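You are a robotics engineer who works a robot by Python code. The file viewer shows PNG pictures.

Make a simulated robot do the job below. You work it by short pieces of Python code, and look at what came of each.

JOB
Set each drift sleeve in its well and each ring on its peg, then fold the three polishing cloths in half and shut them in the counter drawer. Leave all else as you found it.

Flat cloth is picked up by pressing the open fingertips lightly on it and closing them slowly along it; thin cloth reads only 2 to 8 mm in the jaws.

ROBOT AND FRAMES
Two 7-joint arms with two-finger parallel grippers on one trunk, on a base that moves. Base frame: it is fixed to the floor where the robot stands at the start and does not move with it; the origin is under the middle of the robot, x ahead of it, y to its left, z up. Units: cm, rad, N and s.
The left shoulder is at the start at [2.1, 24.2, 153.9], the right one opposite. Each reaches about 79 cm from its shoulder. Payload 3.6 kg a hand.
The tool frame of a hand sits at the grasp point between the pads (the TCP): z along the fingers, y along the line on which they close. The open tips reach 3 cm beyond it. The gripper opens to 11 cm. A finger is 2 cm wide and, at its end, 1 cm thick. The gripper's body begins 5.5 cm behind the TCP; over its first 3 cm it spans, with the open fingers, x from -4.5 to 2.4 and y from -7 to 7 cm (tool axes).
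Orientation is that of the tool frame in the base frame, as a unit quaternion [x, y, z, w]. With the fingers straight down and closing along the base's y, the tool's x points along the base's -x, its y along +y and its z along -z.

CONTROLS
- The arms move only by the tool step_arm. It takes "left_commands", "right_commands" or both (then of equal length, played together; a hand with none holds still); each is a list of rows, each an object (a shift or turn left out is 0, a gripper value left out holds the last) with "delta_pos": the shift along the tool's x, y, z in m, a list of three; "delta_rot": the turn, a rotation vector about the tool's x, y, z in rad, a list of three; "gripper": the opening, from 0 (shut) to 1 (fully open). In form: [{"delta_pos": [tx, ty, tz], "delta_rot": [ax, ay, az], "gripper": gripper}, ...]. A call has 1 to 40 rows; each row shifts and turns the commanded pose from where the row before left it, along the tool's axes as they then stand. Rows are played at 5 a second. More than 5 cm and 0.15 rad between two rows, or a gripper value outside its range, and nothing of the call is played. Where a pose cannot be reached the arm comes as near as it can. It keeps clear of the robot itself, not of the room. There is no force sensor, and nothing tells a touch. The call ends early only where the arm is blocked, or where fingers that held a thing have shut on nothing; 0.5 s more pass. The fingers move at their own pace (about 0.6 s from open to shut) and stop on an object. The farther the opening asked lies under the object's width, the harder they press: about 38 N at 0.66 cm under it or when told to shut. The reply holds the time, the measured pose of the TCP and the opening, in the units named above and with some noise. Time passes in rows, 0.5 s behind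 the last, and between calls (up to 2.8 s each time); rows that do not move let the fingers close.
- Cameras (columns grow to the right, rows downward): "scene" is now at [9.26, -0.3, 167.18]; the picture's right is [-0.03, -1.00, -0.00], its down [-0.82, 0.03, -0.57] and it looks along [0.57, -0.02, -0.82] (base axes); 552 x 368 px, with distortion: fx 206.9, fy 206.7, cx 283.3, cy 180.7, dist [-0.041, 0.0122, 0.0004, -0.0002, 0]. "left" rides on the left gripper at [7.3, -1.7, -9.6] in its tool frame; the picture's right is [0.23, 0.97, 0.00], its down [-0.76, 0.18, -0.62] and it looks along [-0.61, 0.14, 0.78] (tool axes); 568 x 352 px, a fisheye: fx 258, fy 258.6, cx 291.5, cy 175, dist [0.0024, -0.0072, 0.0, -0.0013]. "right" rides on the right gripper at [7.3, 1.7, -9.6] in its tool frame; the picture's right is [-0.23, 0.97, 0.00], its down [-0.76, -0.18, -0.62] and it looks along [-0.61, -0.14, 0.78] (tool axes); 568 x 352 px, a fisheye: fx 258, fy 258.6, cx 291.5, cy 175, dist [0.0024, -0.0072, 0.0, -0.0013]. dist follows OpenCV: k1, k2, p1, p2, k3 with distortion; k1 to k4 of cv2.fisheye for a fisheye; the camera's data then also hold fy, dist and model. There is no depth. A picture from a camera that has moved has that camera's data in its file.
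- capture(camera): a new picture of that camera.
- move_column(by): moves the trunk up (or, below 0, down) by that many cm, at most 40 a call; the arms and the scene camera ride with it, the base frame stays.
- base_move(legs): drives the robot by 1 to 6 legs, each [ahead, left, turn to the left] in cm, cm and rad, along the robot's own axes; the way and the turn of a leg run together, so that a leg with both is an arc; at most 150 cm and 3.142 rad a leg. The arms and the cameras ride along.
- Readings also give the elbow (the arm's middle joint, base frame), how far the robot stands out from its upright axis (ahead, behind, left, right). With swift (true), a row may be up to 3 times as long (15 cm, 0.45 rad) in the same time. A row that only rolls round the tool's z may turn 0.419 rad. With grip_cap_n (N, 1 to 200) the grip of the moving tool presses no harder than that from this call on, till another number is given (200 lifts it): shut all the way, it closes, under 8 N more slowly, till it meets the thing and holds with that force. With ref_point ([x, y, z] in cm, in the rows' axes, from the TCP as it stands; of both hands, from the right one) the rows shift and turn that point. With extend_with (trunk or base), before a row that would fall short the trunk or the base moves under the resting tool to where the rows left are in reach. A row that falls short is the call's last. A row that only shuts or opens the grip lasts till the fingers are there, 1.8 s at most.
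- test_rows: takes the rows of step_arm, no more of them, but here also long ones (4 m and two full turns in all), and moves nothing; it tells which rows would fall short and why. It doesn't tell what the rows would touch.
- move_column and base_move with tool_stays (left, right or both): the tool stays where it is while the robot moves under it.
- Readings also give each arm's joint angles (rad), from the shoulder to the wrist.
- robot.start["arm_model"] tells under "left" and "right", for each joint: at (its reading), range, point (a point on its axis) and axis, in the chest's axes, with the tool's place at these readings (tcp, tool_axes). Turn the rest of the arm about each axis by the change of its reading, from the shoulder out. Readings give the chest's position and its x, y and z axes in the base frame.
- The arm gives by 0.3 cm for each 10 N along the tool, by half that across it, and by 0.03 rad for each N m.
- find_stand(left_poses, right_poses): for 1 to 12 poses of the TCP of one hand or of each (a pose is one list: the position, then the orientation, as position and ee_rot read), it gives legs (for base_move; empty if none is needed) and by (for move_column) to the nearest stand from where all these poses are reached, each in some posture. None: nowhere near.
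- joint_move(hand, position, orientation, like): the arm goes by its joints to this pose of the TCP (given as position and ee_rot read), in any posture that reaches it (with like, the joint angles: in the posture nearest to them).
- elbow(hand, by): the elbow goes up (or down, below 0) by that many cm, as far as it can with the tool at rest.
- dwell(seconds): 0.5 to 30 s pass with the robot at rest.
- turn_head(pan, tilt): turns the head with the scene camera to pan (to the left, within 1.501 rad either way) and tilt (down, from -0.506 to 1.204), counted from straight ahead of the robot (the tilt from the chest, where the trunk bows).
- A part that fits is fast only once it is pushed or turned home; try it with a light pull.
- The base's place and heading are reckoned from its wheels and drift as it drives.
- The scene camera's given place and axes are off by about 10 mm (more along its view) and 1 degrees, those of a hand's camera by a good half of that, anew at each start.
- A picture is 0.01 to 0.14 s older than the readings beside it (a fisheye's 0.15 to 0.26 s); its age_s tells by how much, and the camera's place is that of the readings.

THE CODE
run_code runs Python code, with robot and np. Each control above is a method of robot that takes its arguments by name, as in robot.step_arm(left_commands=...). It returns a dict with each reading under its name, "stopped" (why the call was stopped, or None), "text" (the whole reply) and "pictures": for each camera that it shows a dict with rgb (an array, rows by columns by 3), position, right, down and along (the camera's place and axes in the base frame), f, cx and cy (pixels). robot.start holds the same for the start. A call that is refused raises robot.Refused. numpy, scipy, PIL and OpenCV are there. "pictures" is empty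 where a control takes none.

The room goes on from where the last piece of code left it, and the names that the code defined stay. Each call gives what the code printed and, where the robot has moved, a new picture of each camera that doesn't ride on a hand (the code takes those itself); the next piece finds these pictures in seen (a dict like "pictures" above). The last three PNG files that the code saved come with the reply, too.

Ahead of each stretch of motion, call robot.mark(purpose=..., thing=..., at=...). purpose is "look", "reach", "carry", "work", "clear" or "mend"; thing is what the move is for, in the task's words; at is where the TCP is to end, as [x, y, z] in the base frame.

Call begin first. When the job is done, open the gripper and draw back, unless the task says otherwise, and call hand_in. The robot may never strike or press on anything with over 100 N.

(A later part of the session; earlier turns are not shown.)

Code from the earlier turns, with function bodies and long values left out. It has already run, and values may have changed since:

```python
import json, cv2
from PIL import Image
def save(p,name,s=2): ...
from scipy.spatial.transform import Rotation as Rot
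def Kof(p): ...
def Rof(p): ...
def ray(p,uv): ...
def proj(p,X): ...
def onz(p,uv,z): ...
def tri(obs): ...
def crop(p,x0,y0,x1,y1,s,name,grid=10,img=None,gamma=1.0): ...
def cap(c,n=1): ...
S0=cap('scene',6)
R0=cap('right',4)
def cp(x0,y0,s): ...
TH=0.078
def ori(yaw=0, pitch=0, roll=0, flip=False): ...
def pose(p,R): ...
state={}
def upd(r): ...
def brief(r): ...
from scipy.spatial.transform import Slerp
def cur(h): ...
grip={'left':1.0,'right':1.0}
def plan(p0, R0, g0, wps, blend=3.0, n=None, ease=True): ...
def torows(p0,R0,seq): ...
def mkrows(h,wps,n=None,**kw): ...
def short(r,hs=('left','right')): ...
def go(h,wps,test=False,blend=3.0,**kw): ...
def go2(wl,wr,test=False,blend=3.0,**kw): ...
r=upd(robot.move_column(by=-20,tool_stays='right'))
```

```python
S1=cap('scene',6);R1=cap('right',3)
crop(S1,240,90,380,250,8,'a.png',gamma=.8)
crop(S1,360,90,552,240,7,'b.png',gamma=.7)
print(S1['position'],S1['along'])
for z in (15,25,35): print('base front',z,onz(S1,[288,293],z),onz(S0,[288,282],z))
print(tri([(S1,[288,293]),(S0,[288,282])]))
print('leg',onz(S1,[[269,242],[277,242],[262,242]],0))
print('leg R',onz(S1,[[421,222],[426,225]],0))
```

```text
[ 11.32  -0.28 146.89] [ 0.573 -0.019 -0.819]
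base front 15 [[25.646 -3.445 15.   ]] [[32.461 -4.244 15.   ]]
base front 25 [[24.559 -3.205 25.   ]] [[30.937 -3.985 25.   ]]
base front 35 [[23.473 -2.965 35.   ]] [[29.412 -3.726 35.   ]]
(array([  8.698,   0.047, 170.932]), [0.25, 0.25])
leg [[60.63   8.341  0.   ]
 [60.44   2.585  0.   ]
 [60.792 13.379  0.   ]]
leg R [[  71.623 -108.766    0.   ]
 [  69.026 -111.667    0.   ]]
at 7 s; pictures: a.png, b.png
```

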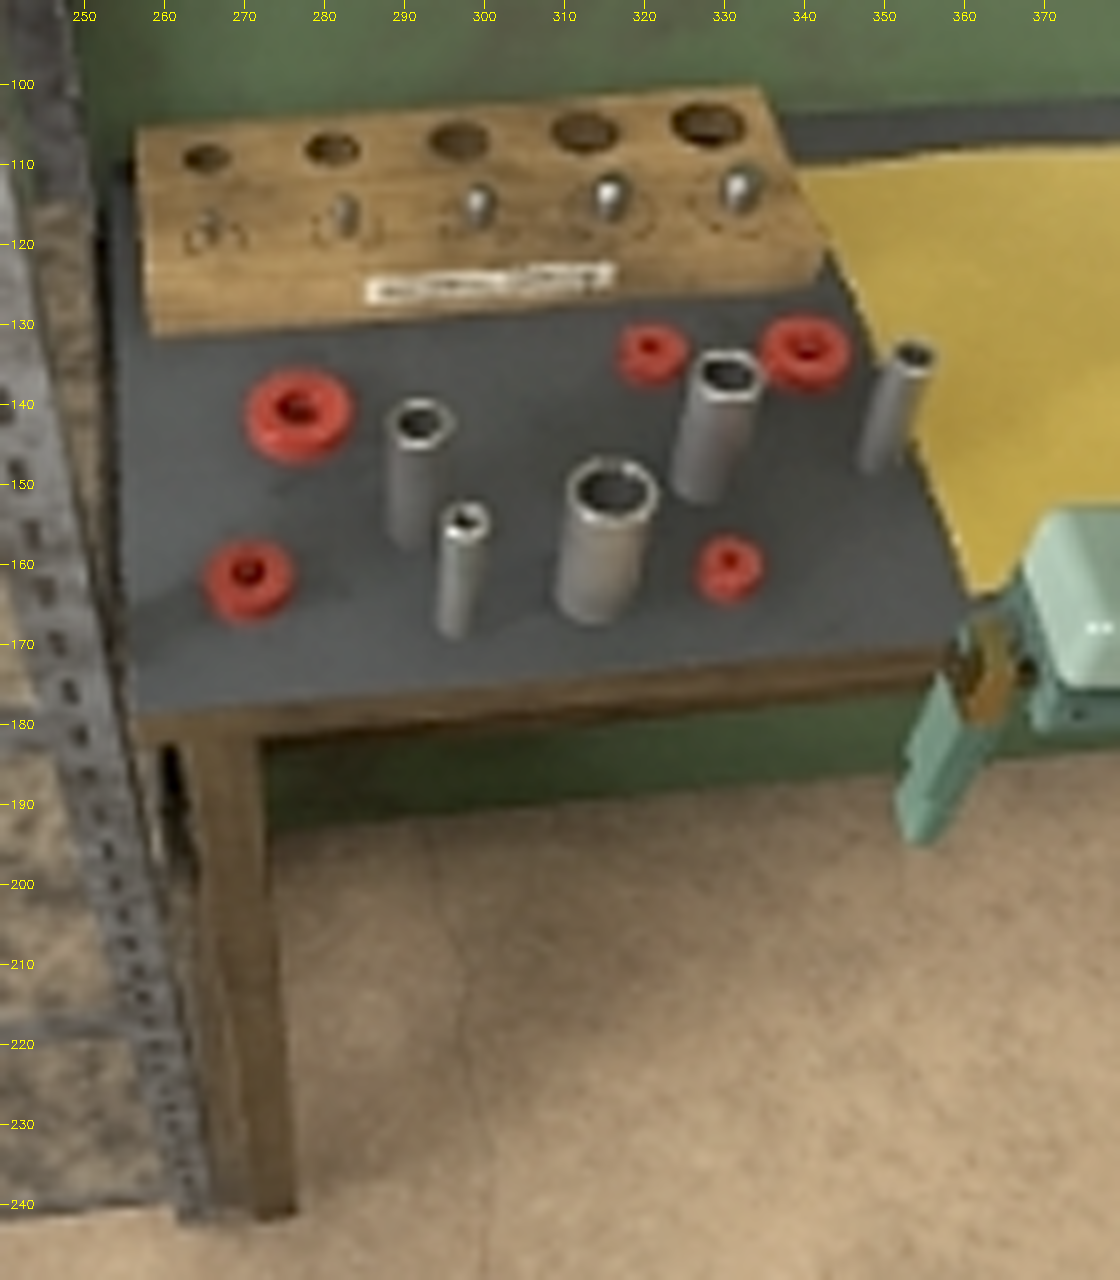

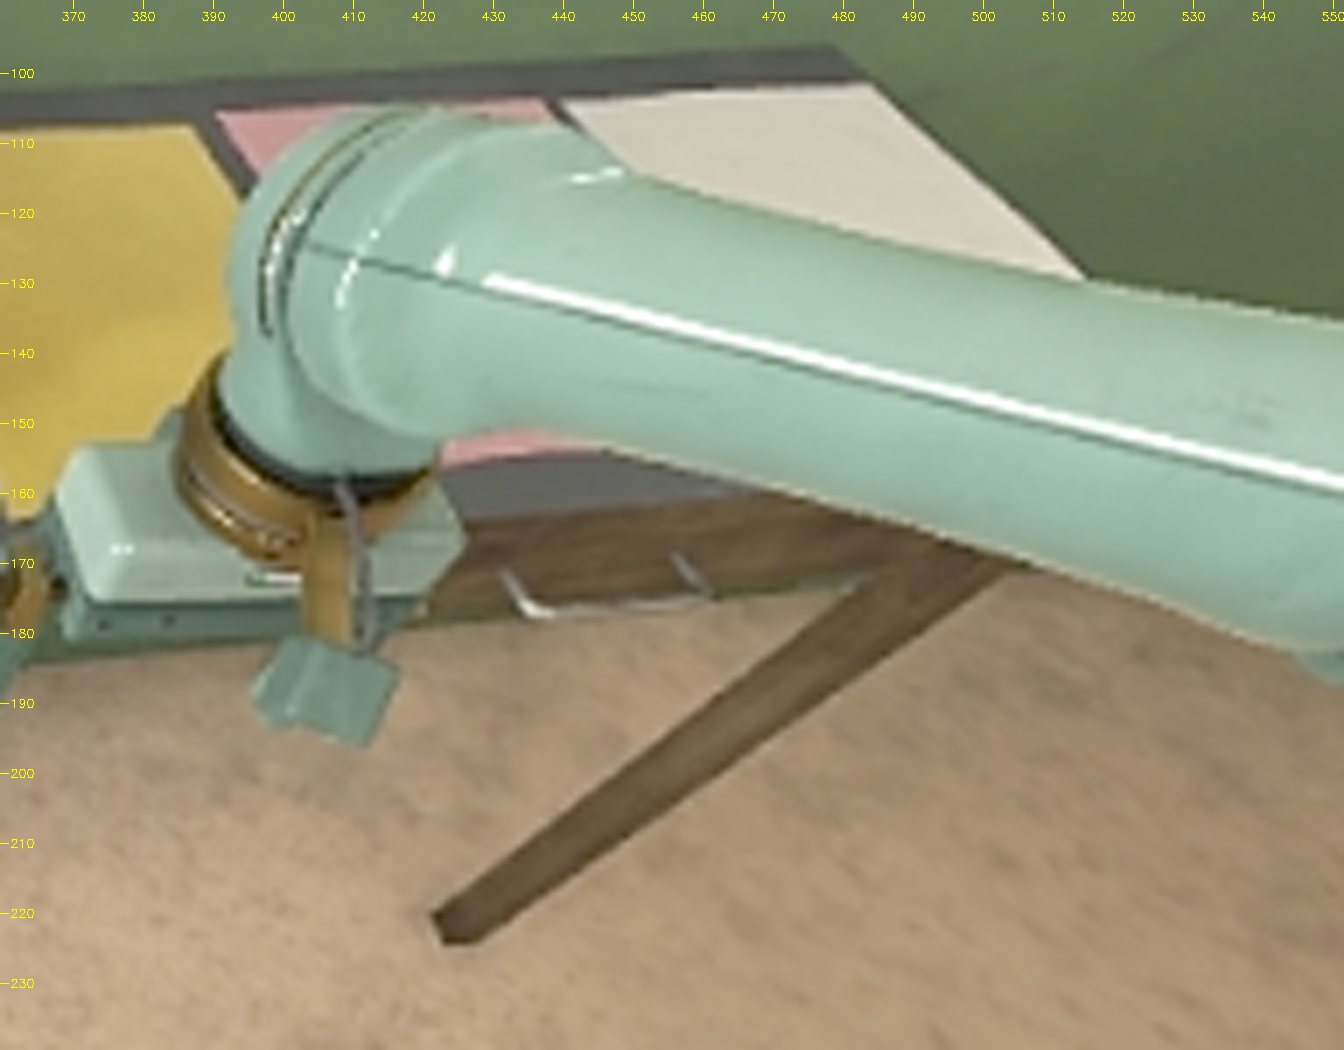

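```python
def leg_to(x,y,h):
    x0,y0,h0=state['robot x, y, heading']; d=Rot.from_euler('z',-h0).as_matrix()[:2,:2]@np.array([x-x0,y-y0]); t=h-h0
    if abs(t)>1e-3:
        V=np.array([[np.sin(t)/t,-(1-np.cos(t))/t],[(1-np.cos(t))/t,np.sin(t)/t]]); d=np.linalg.solve(V,d)
    return [float(d[0]),float(d[1]),float(t)]
robot.mark(purpose='reach',thing='drift sleeves',at=[67.5,-16,101.8])
r=upd(robot.base_move(legs=[leg_to(22,-9,0.42)])); short(r); print(state['robot x, y, heading'])
if r['stopped'] is None and abs(state['robot x, y, heading'][1]+9)<2:
    r=upd(robot.base_move(legs=[leg_to(25,-9,1.05)],tool_stays='right')); brief(r)
```

```text
t 9.5 stopped: None []
  left [37.71, 29.51, 96.0] [-0.25, 0.968, 0.002, 0.0] open 11.01 elbow [12.09, 41.79, 119.99] q [0.436, 1.129, -0.908, 2.194, 1.501, -1.756, 1.583]
  right [67.35, -17.44, 101.86] [-0.199, 0.98, 0.002, -0.002] open 11.01 elbow [61.0, -45.48, 124.49] q [1.126, 0.963, -1.395, 2.005, 1.78, -1.778, 1.592]
[22.41, -9.75, 0.4]
stopped: None
clock: 14.4
left_position: [17.84, 32.44, 96.01]
left_ee_rot: [-0.496, 0.868, 0.002, -0.001]
left_opening: 11.01
left_joint angles: [0.436, 1.129, -0.908, 2.194, 1.501, -1.756, 1.581]
left_elbow: [-10.5, 29.98, 120.01]
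right_position: [67.35, -18.09, 101.8]
right_ee_rot: [-0.195, 0.981, 0.003, -0.001]
right_opening: 11.01
right_joint angles: [0.834, 1.833, -1.513, 2.484, 1.407, -1.171, 1.667]
right_elbow: [68.82, -41.9, 137.39]
trunk travel left (down, up): [-45.0, 31.3]
robot x, y, heading: [24.69, -9.55, 0.938]
stands out: [35.0, 30.0, 59.0, 62.0]
chest position: [25.37, -8.03, 133.64]
chest axes: [[0.5905, 0.8057, -0.047], [-0.8066, 0.5912, 0.0004], [0.0281, 0.0377, 0.9989]]
head pan, tilt: [-0.035, 0.96]
cut short: leg 1
at 14 s; pictures: scene
```

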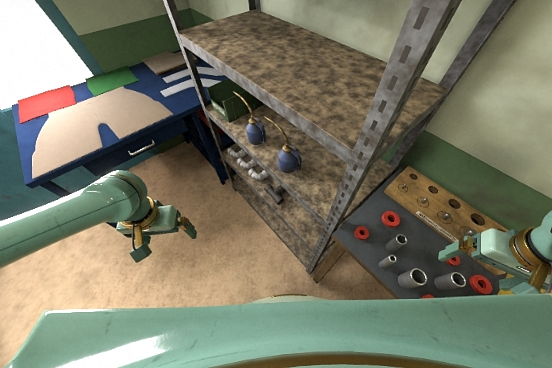

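```python
AM=robot.start['arm_model']
def fk(h,q):
    m=AM[h];R=np.eye(3);t=np.zeros(3);pts=[]
    for i in range(7):
        a=np.array(m['axis'][i]);a=a/np.linalg.norm(a);p=np.array(m['point'][i])
        pts.append(R@p+t)
        Ri=Rot.from_rotvec(a*(q[i]-m['at'][i])).as_matrix()
        t=R@(p-Ri@p)+t;R=R@Ri
    return R@np.array(m['tcp'])+t,R@np.array(m['tool_axes']).T,np.array(pts)
def chest(): return np.array(state['chest position']),np.array(state['chest axes']).T
c,C=chest();p,R,pts=fk('right',state['right_joint angles']);print(c+C@p,state['right_position']);print(pts@C.T+c)
for e in (0.035,.2,.4,.6,1,2,2.3,2.5):
    q=list(AM['right']['at']);q[3]=e;_,_,pts=fk('right',q);print(e,np.linalg.norm(pts[5]-pts[1]))
robot.mark(purpose='look',thing='drift sleeves, rings and their block',at=state['right_position'])
r=upd(robot.turn_head(pan=-1.0,tilt=0.9))
S2=cap('scene',6);R2=cap('right',4)
save(S2,'a.png',3);save(R2,'b.png',3)
for p in [(94,6,92),(94,6,99),(87,5.5,88),(62,4,84.3),(61,-7,89),(63,-14,89),(63.5,-20,84.3),(72,-30,89)]:
    print(p,end=' ');go('right',[dict(p=p,R=ori(TH))],test=True)
```

```text
[ 67.31  -18.083 101.827] [67.35, -18.09, 101.8]
[[ 40.517 -16.715 133.571]
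 [ 46.002 -20.735 133.569]
 [ 52.281 -27.47  135.281]
 [ 68.778 -41.919 137.397]
 [ 70.139 -34.531 131.317]
 [ 67.369 -18.22  120.827]
 [ 67.346 -18.18  115.327]]
0.035 60.09778118126648
0.2 60.28831107022744
0.4 59.97039020083635
0.6 59.05422656158917
1 55.469891551443176
2 37.38759622441264
2.3 29.919942561841175
2.5 24.566496883866808
(94, 6, 92) 11 every row is in reach
(94, 6, 99) 11 every row is in reach
(87, 5.5, 88) 10 every row is in reach
(62, 4, 84.3) 9 every row is in reach
(61, -7, 89) 6 every row is in reach
(63, -14, 89) 5 every row is in reach
(63.5, -20, 84.3) 6 every row is in reach
(72, -30, 89) 6 every row is in reach
at 16 s; pictures: scene, a.png, b.png
```

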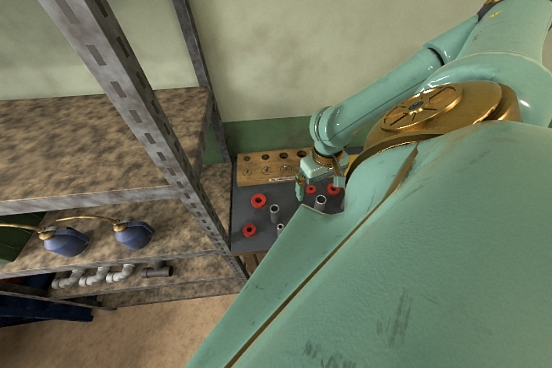

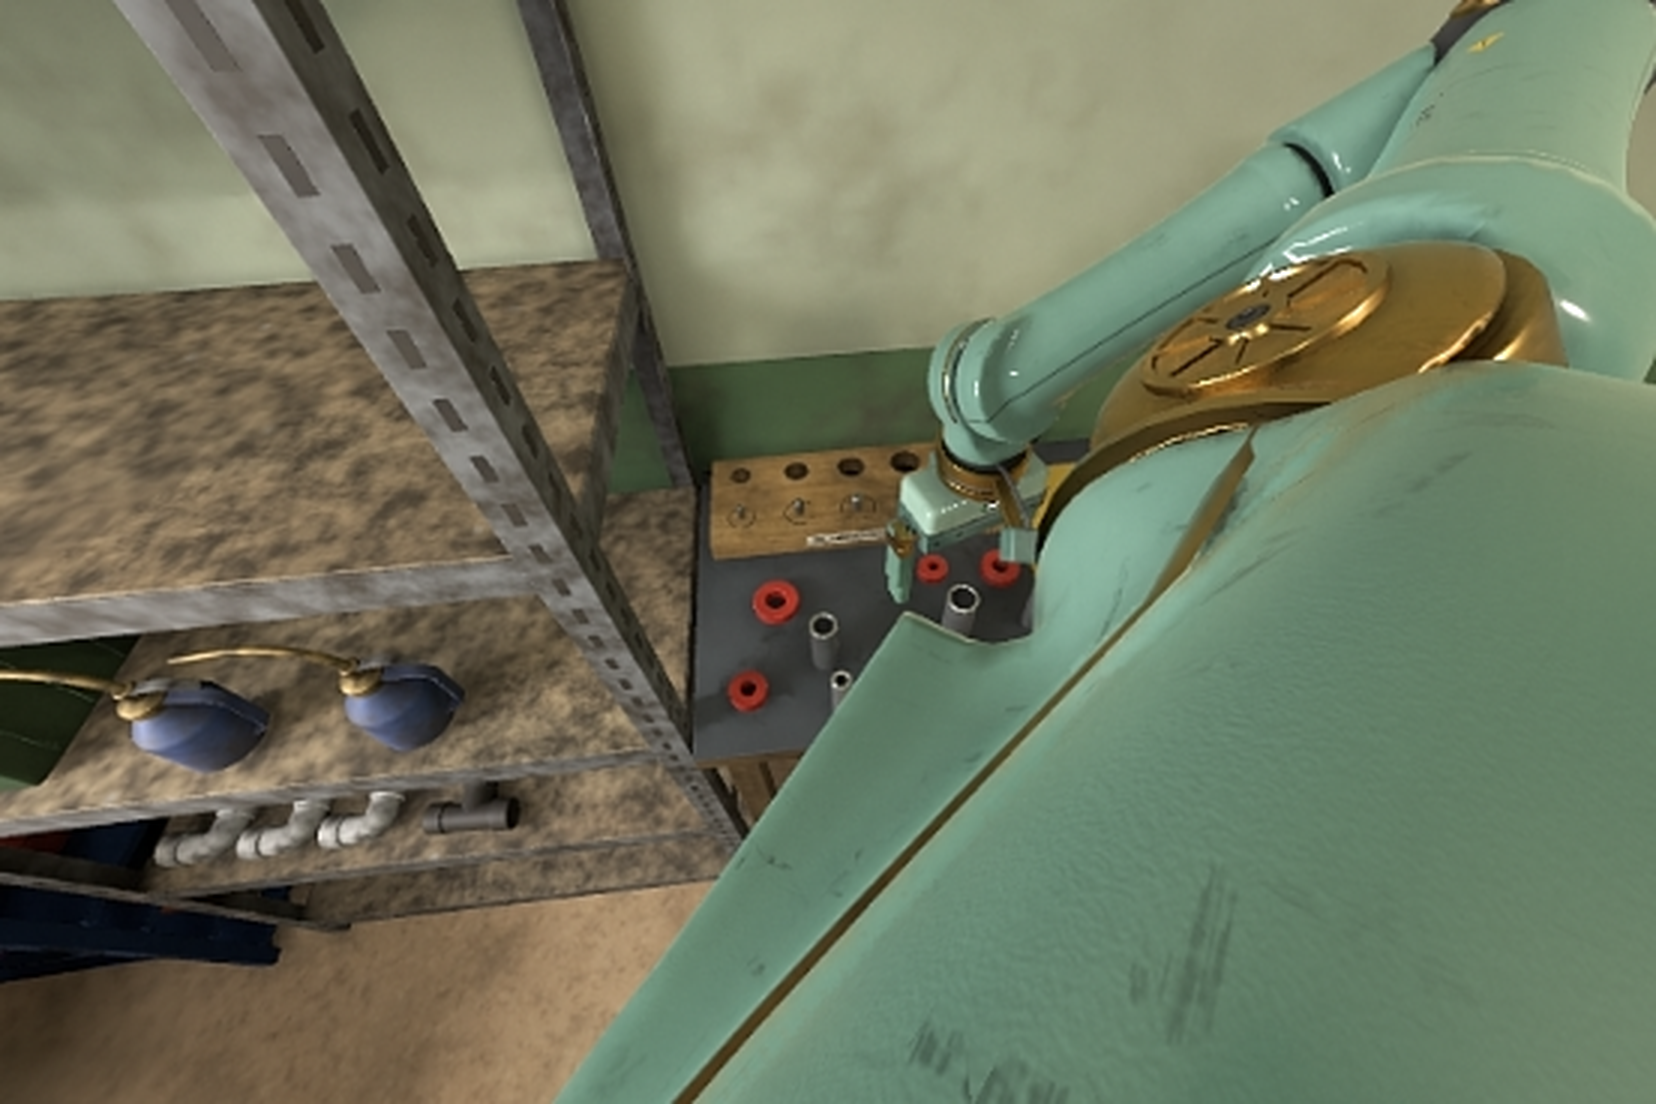

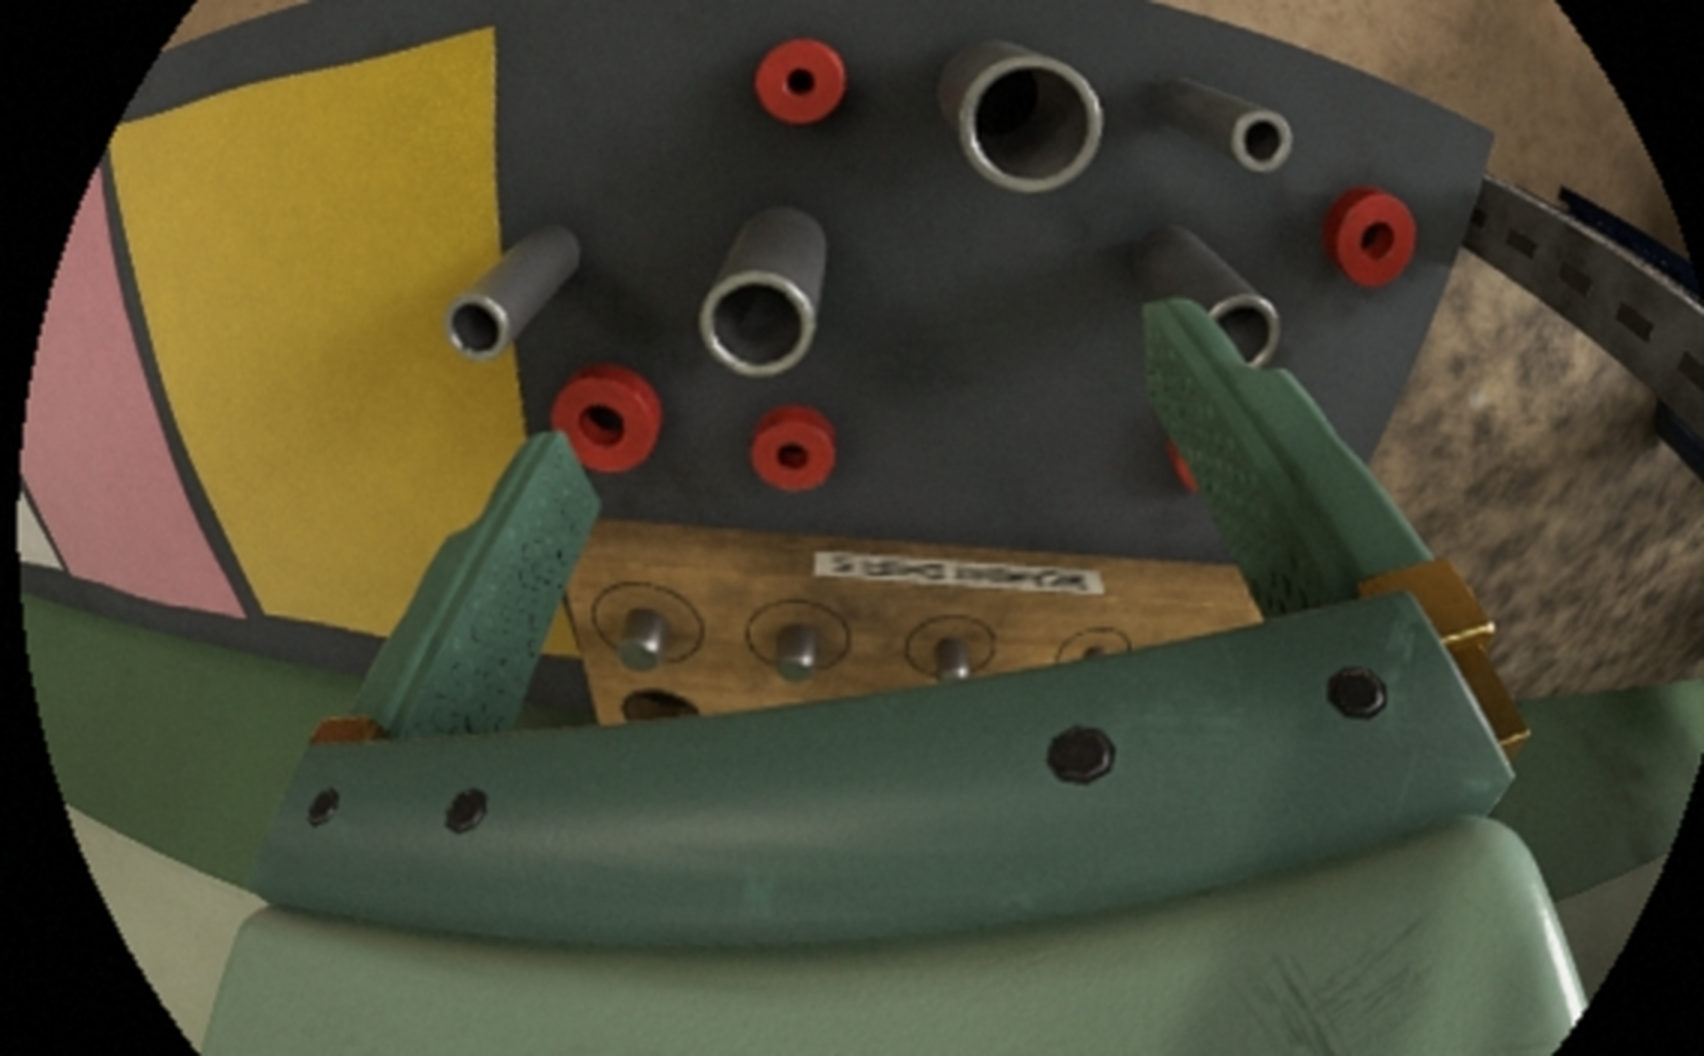

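```python
from scipy.ndimage import map_coordinates, gaussian_filter
from scipy.optimize import least_squares
def capt(h,n=4):
    p=cap(h,n); p['tcp'],p['Rt']=cur(h); p['open']=state[h+'_opening']; return p
R2['tcp'],R2['Rt']=cur('right');R2['open']=11.01
f3=cp(0,0,3)
def circ_pts(c,r,a): return np.stack([c[0]+r*np.cos(a),c[1]+r*np.sin(a),np.full(len(a),c[2])],1)
def chan(p,mode):
    a=p['rgb'].astype(float)
    if mode=='red': return a[...,0]-a[...,1]
    if mode=='R': return a[...,0]
    return a@np.array([.3,.59,.11])
def edges(p,c,r,mode='gray',pol=-1,d=.35,arc=(0,2*np.pi),n=72,thr=0.25,ng=True):
    # pol: sign of change going outward
    I=gaussian_filter(chan(p,mode),.5);a=np.linspace(*arc,n,endpoint=False);rs=np.linspace(max(r-d,.02),r+d,41)
    UV=np.array([proj(p,circ_pts(c,q,a)) for q in rs])
    V=map_coordinates(I,[UV[...,1],UV[...,0]],order=3,mode='nearest')
    G=np.gradient(V,axis=0)/np.maximum(np.linalg.norm(np.gradient(UV,axis=0),axis=2),1e-6)
    G=G*pol if pol else np.abs(G)
    k=G.argmax(0);g=G.max(0);uv=UV[k,np.arange(n)]
    ok=(k>0)&(k<40)&(g>thr*np.percentile(g,75))&(uv[:,0]>2)&(uv[:,1]>2)&(uv[:,0]<I.shape[1]-3)&(uv[:,1]<I.shape[0]-3)
    if ng:
        A=p['rgb'].astype(float);gr=gaussian_filter(((A[...,1]-A[...,0]>10)&(A[...,1]-A[...,2]>3)).astype(float),1.2)
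        ok&=map_coordinates(gr,[uv[:,1],uv[:,0]],order=1,mode='nearest')<.1
    return uv[ok]
def fitc(obs,c,r,fixz=False,fixr=False):
    def un(x):
        return np.array([x[0],x[1],c[2] if fixz else x[2]]),(r if fixr else x[3])
    def res(x):
        C,rr=un(x);o=[]
        for p,uv in obs:
            X=onz(p,uv,C[2]);o.append((np.linalg.norm(X[:,:2]-C[:2],axis=1)-rr)*p['f']/np.linalg.norm(C-p['position']))
        return np.concatenate(o)
    s=least_squares(res,[*c,r],loss='cauchy',f_scale=.4);C,rr=un(s.x)
    return C,rr,float(np.median(np.abs(s.fun))),len(s.fun)
def refine(ps,c,r,fixz=False,fixr=False,ds=(.5,.3,.2),**kw):
    c=np.array(c,float)
    for d in ds:
        obs=[(p,edges(p,c,r,d=d,**kw)) for p in ps];obs=[o for o in obs if len(o[1])>3]
        c,r,e,n=fitc(obs,c,r,fixz,fixr)
    return c,r,e,n,obs
def show(p,name,box=None,s=3,circles=(),pts=(),gamma=.8,uvs=()):
    x0,y0,x1,y1=box or (0,0,p['rgb'].shape[1],p['rgb'].shape[0])
    a=(255*(p['rgb'][y0:y1,x0:x1]/255.)**gamma).astype(np.uint8);a=cv2.resize(a,None,fx=s,fy=s,interpolation=cv2.INTER_CUBIC).copy()
    T=lambda uv:((np.array(uv)-[x0,y0]+.5)*s)
    for cc in circles:
        col=cc[2] if len(cc)>2 else (0,255,255)
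        for u in T(proj(p,circ_pts(cc[0],cc[1],np.linspace(0,2*np.pi,40,endpoint=False)))): cv2.circle(a,(int(u[0]),int(u[1])),1,col,-1)
    for X in pts:
        u=T(proj(p,X))[0];cv2.drawMarker(a,(int(u[0]),int(u[1])),(255,0,255),0,10,1)
    for u in uvs:
        u=T(u);cv2.circle(a,(int(u[0]),int(u[1])),1,(255,255,0),-1)
    Image.fromarray(a).save(name)
SL={1:((1261,140),1.0),2:((477,325),1.2),3:((1240,330),1.5),4:((758,322),1.75),5:((1030,121),2.05)}
RG={1:((800,82),1.6),2:((793,455),1.8),3:((1374,239),2.1),4:((603,424),2.3)}
sl={};rg={}
for k,(uv,r) in SL.items():
    c,r,e,n,o=refine([R2],onz(R2,f3(*uv),89)[0],r,fixz=True);sl[k]=(c,r);print('sleeve',k,c,round(r,3),round(e,2),n)
for k,(uv,r) in RG.items():
    rg[k]=(onz(R2,f3(*uv),82.8)[0],r);print('ring',k,rg[k])
for uv in [(648,622),(798,636),(951,648),(1093,655)]: print('peg base',onz(R2,f3(*uv),84.5)[0])
tips=[R2['tcp']+R2['Rt']@np.array([x,y,3]) for x in(-1,1) for y in(-5.5,5.5)]+[R2['tcp']+R2['Rt']@np.array([1,y,3]) for y in(-6.5,6.5)]
show(R2,'a.png',circles=list(sl.values())+[((c[0],c[1],81),r) for c,r in sl.values()]+list(rg.values()),pts=tips)
```

```text
sleeve 1 [60.976 -7.117 89.   ] 1.022 0.12 72
sleeve 2 [ 71.134 -30.884  89.   ] 1.211 0.13 41
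sleeve 3 [67.436 -5.447 89.   ] 1.486 0.18 41
sleeve 4 [ 70.129 -21.221  89.   ] 1.789 0.18 71
sleeve 5 [ 62.516 -14.25   89.   ] 2.05 0.13 64
ring 1 (array([ 63.145, -21.264,  82.8  ]), 1.6)
ring 2 (array([ 78.965, -19.665,  82.8  ]), 1.8)
ring 3 (array([63.474,  3.171, 82.8  ]), 2.1)
ring 4 (array([ 78.533, -28.307,  82.8  ]), 2.3)
peg base [ 88.956 -26.075  84.5  ]
peg base [ 88.589 -18.367  84.5  ]
peg base [ 88.27  -10.533  84.5  ]
peg base [87.843 -2.767 84.5  ]
at 16 s; pictures: a.png
```

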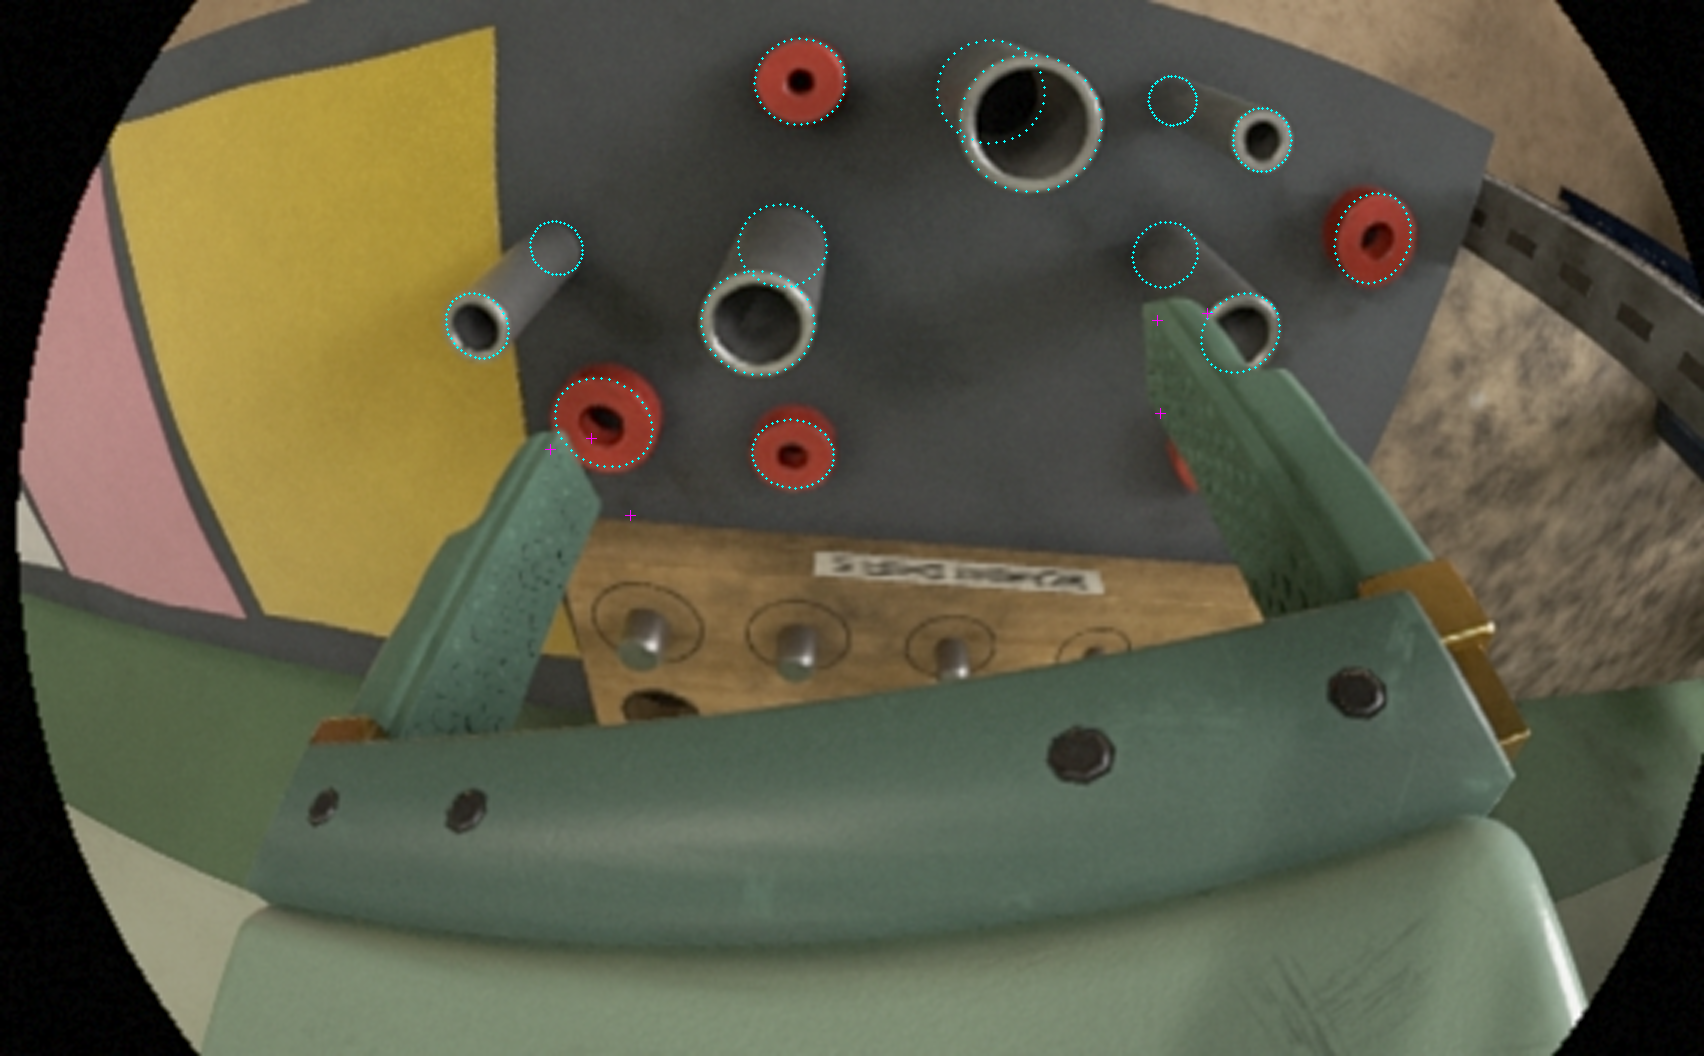

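```python
crop(R2,110,130,220,255,9,'a.png',gamma=.7)
crop(R2,370,85,490,215,9,'b.png',gamma=.7)
crop(R0,110,130,220,255,9,'c.png',gamma=.7)
for p in (R2,):
    print(p['Rt'].T@(p['position']-p['tcp']));print(p['Rt'].T@Rof(p))
```

```text
[ 7.264  1.721 -9.484]
[[-0.227 -0.76  -0.609]
 [ 0.974 -0.178 -0.141]
 [-0.002 -0.625  0.781]]
at 16 s; pictures: a.png, b.png, c.png
```

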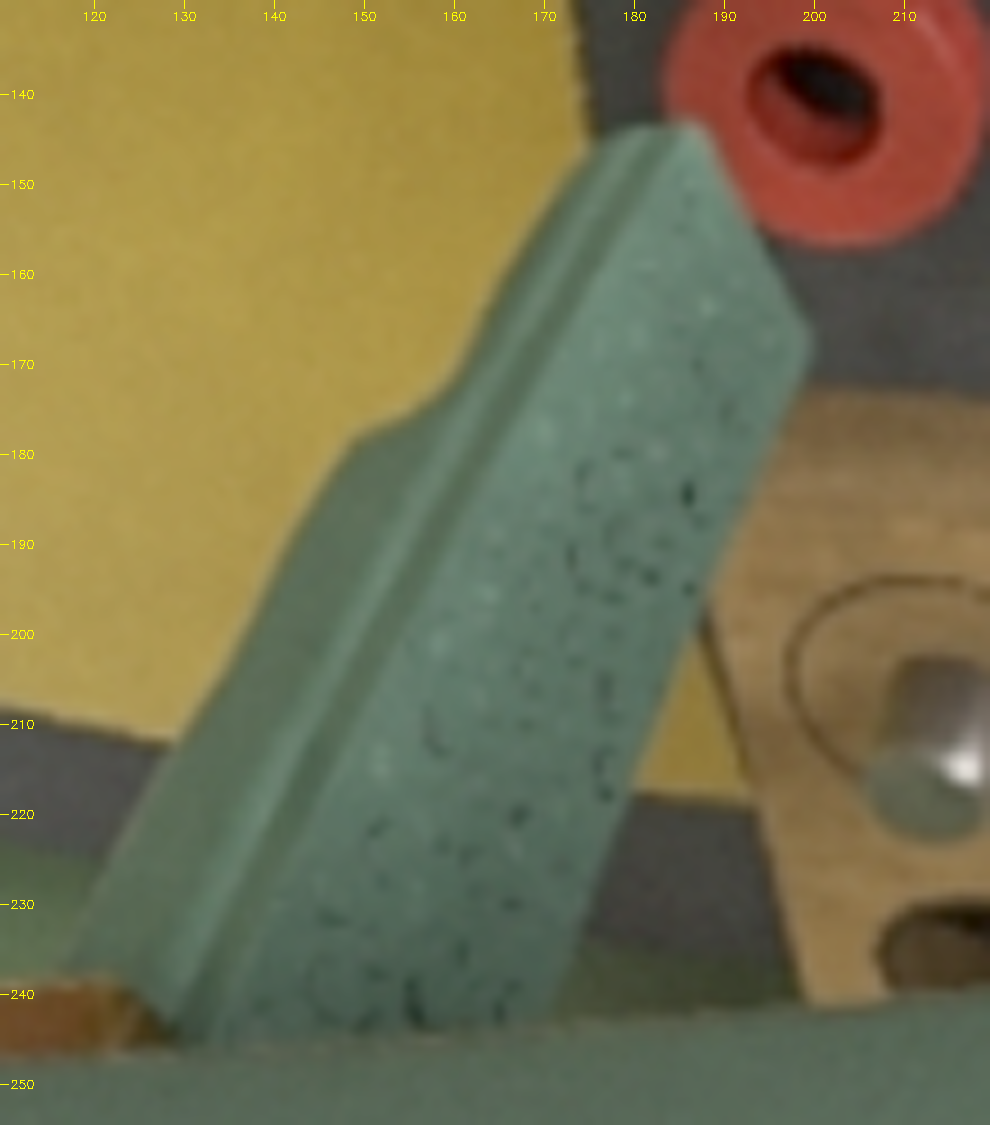

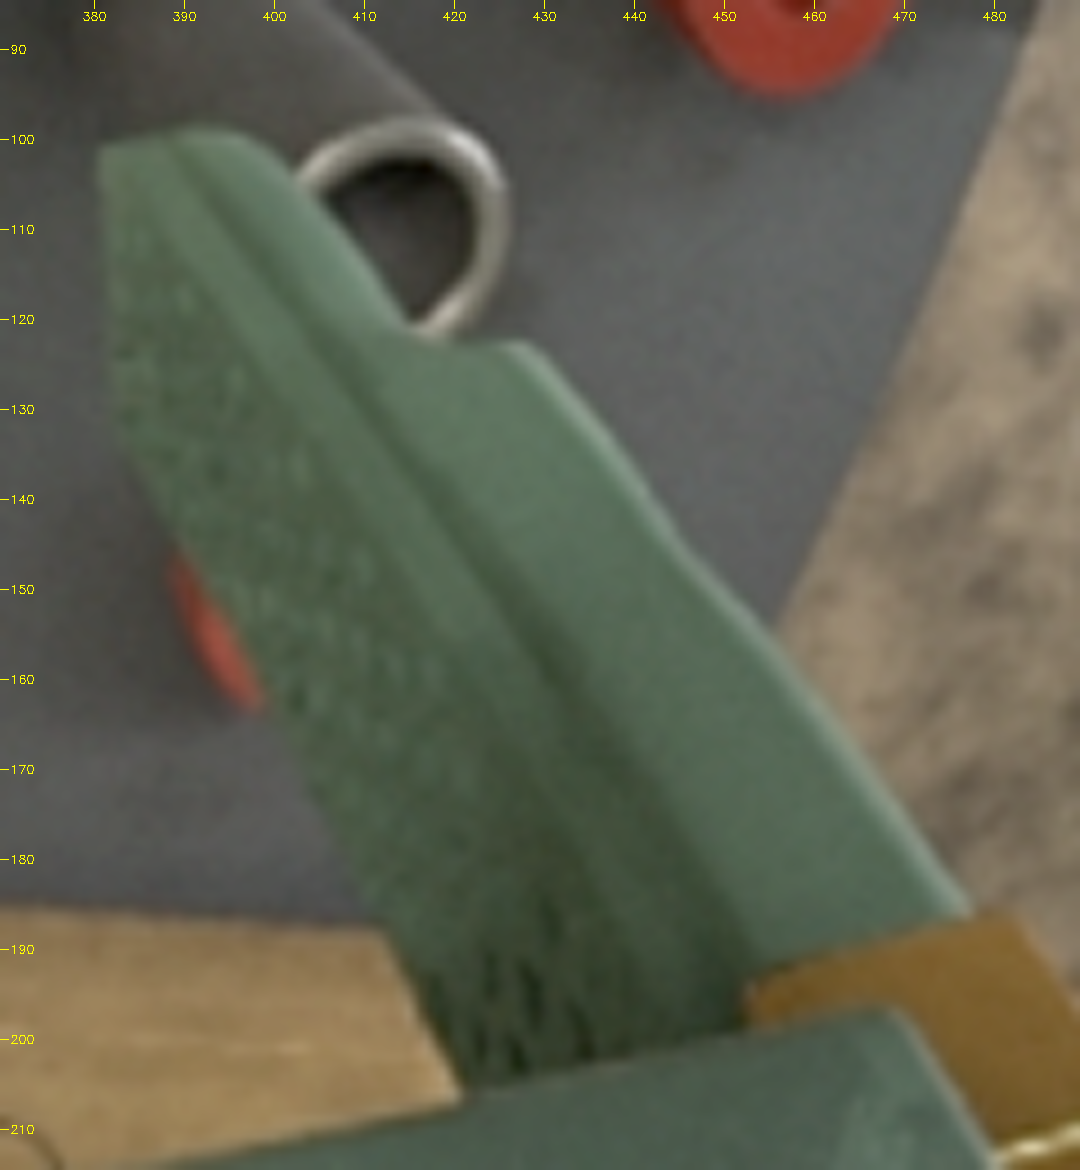

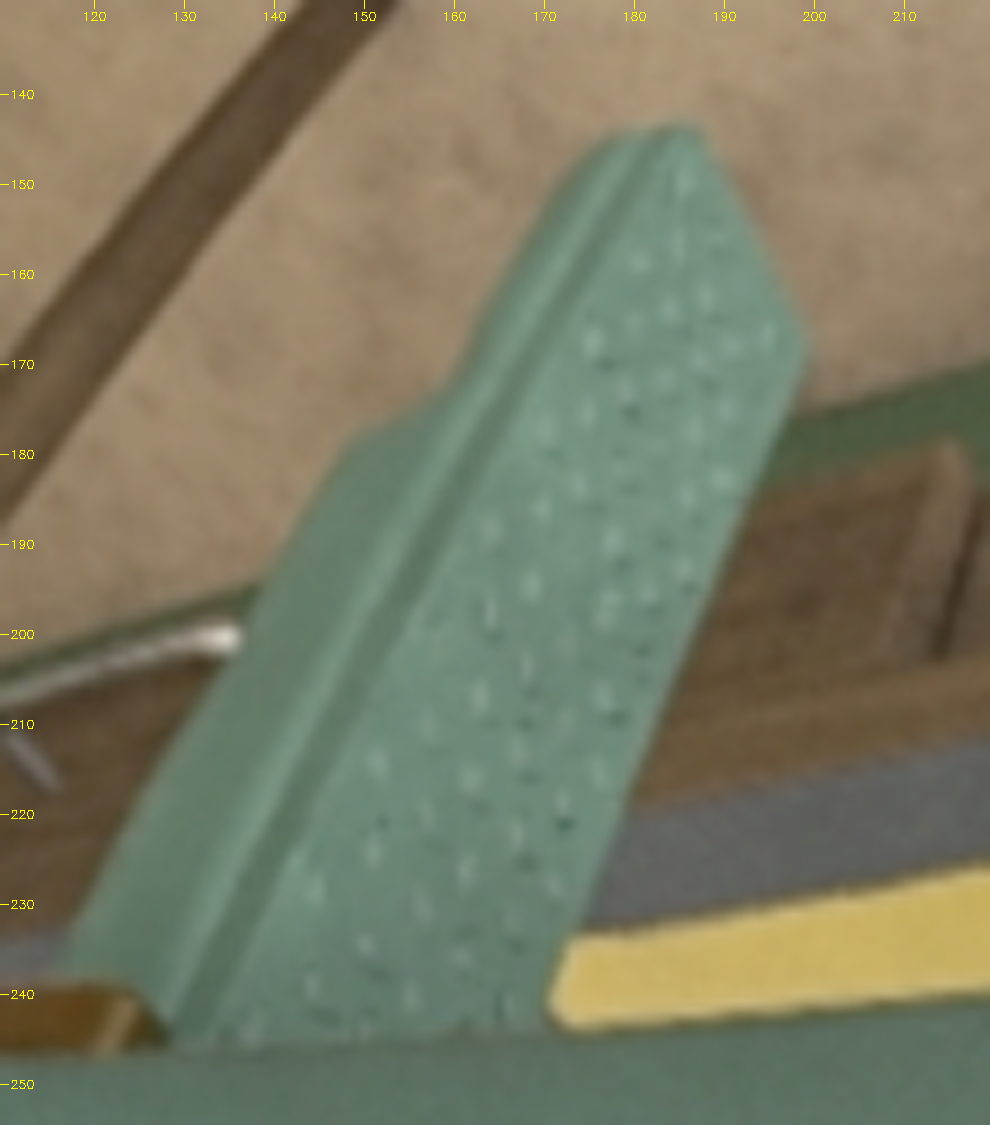

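```python
def corr(p,dx):
    q=dict(p);Rt=p['Rt'];D=Rt@Rot.from_rotvec(dx[3:6]).as_matrix()@Rt.T
    q['position']=p['position']+Rt@dx[:3]
    for k in('right','down','along'): q[k]=D@p[k]
    return q
fa=cp(110,130,9);fb=cp(370,85,9)
FO=[((1,-5.5,3),fa(697,118)),((-1,-5.5,3),fa(818,340)),((1,5.5,3),fb(98,147)),((-1,5.5,3),fb(115,435))]
FL=[((-1,-5.5),fa(555,1005)),((-1,5.5),fb(462,1098))]
def fres(dx,p=R2,FO=FO,FL=FL):
    q=corr(p,dx);o=[]
    for X,uv in FO: o+=list(proj(q,p['tcp']+p['Rt']@np.array(X))[0]-uv)
    for (x,y),uv in FL:
        U=proj(q,[p['tcp']+p['Rt']@np.array([x,y,z]) for z in np.linspace(-6,3,200)]);i=np.linalg.norm(U-uv,axis=1).argmin();i=min(i,198)
        t=U[i+1]-U[i];t/=np.linalg.norm(t);d=U[i]-uv;o.append(d[0]*t[1]-d[1]*t[0])
    return np.array(o)
s=least_squares(lambda x:np.r_[fres(x)/.7,x[:3]/.4,x[3:]/.007],np.zeros(6));DX={'right':s.x};print(s.x,fres(s.x))
q=corr(R2,DX['right'])
for k,(uv,r) in SL.items():
    c,r,e,n,o=refine([q],onz(q,f3(*uv),89)[0],r,fixz=True);sl[k]=(c,r);print('sleeve',k,c,round(r,3),round(e,2),n)
```

```text
[-0.525  0.317  0.273 -0.    -0.    -0.003] [-0.054 -0.996  0.142  1.014  0.053 -0.295 -0.166  0.141 -0.261  0.157]
sleeve 1 [61.304 -6.762 89.   ] 1.009 0.11 72
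sleeve 2 [ 71.398 -30.217  89.   ] 1.197 0.12 41
sleeve 3 [67.697 -5.097 89.   ] 1.478 0.13 40
sleeve 4 [ 70.382 -20.673  89.   ] 1.767 0.19 71
sleeve 5 [ 62.843 -13.806  89.   ] 2.025 0.14 64
at 16 s; pictures: none, as the robot has not moved
```

```python
RW=ori(TH)
def cr(n=4): return corr(capt('right',n),DX['right'])
robot.mark(purpose='reach',thing='drift sleeve (3.5 cm)',at=[70.4,-20.7,88.7])
go('right',[dict(p=[70.4,-20.7,94.5],R=RW,g=5.8/11)])
R3raw=capt('right');R3=corr(R3raw,DX['right']);R2c=corr(R2,DX['right'])
print(R3raw['Rt'].T@(R3raw['position']-R3raw['tcp']))
show(R3,'a.png',circles=list(sl.values())+[((c[0],c[1],81),r) for c,r in sl.values()],pts=[R3['tcp']+R3['Rt']@np.array([x,y*R3['open']/2,3]) for x in(-1,1) for y in(-1,1)])
```

```text
t 17.3 stopped: None ["right joints allow a turn about the tool's z of: [1.047, -4.887]"]
  right [70.37, -20.74, 94.44] [-0.039, 0.999, 0.002, 0.0] open 5.79 elbow [70.4, -40.3, 134.79] q [0.759, 1.724, -1.655, 2.234, 1.216, -0.922, 1.859]
[ 7.238  1.735 -9.542]
at 18 s; pictures: scene, a.png
```

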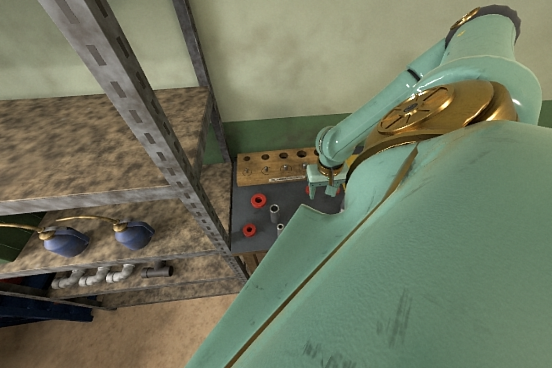

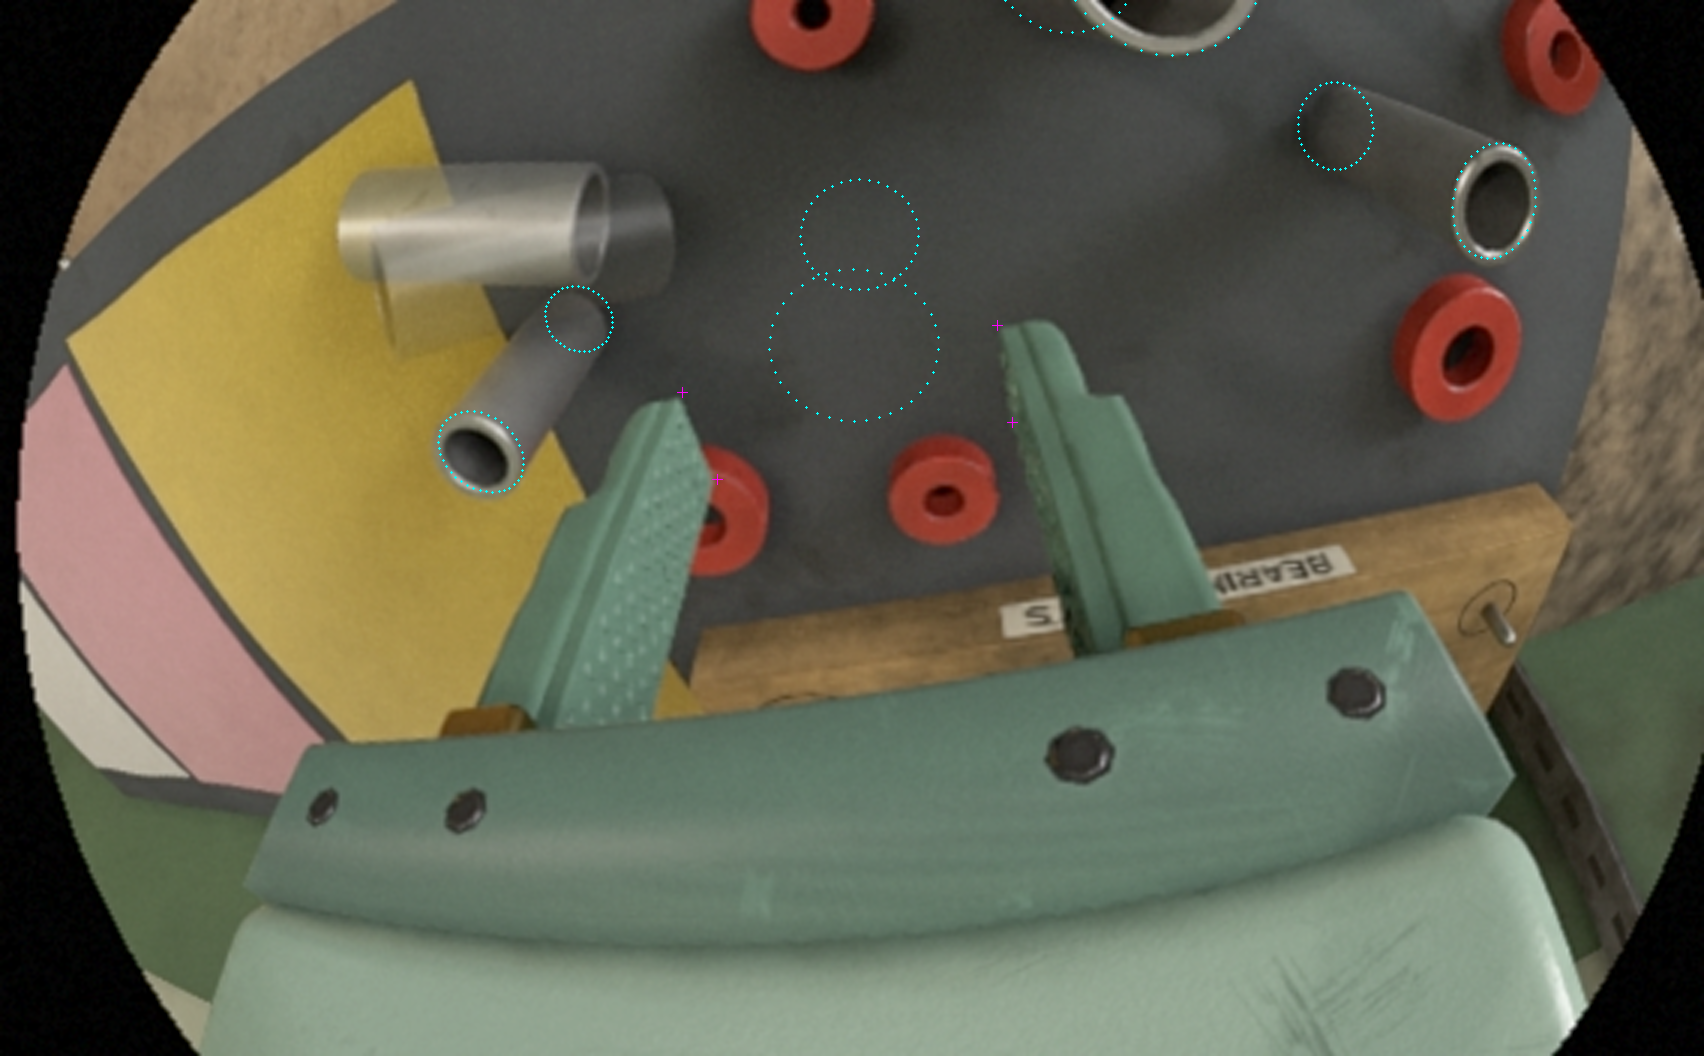

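```python
import time
r=robot.capture(camera='right');print(r['text'],list(r.keys()))
R4raw=capt('right');R4=corr(R4raw,DX['right'])
show(R4,'a.png',circles=list(sl.values()))
S3=cap('scene',3);crop(S3,225,130,375,260,8,'b.png')
```

```text
taken ['stopped', 'text', 'taken', 'pictures']
at 18 s; pictures: a.png, b.png
```

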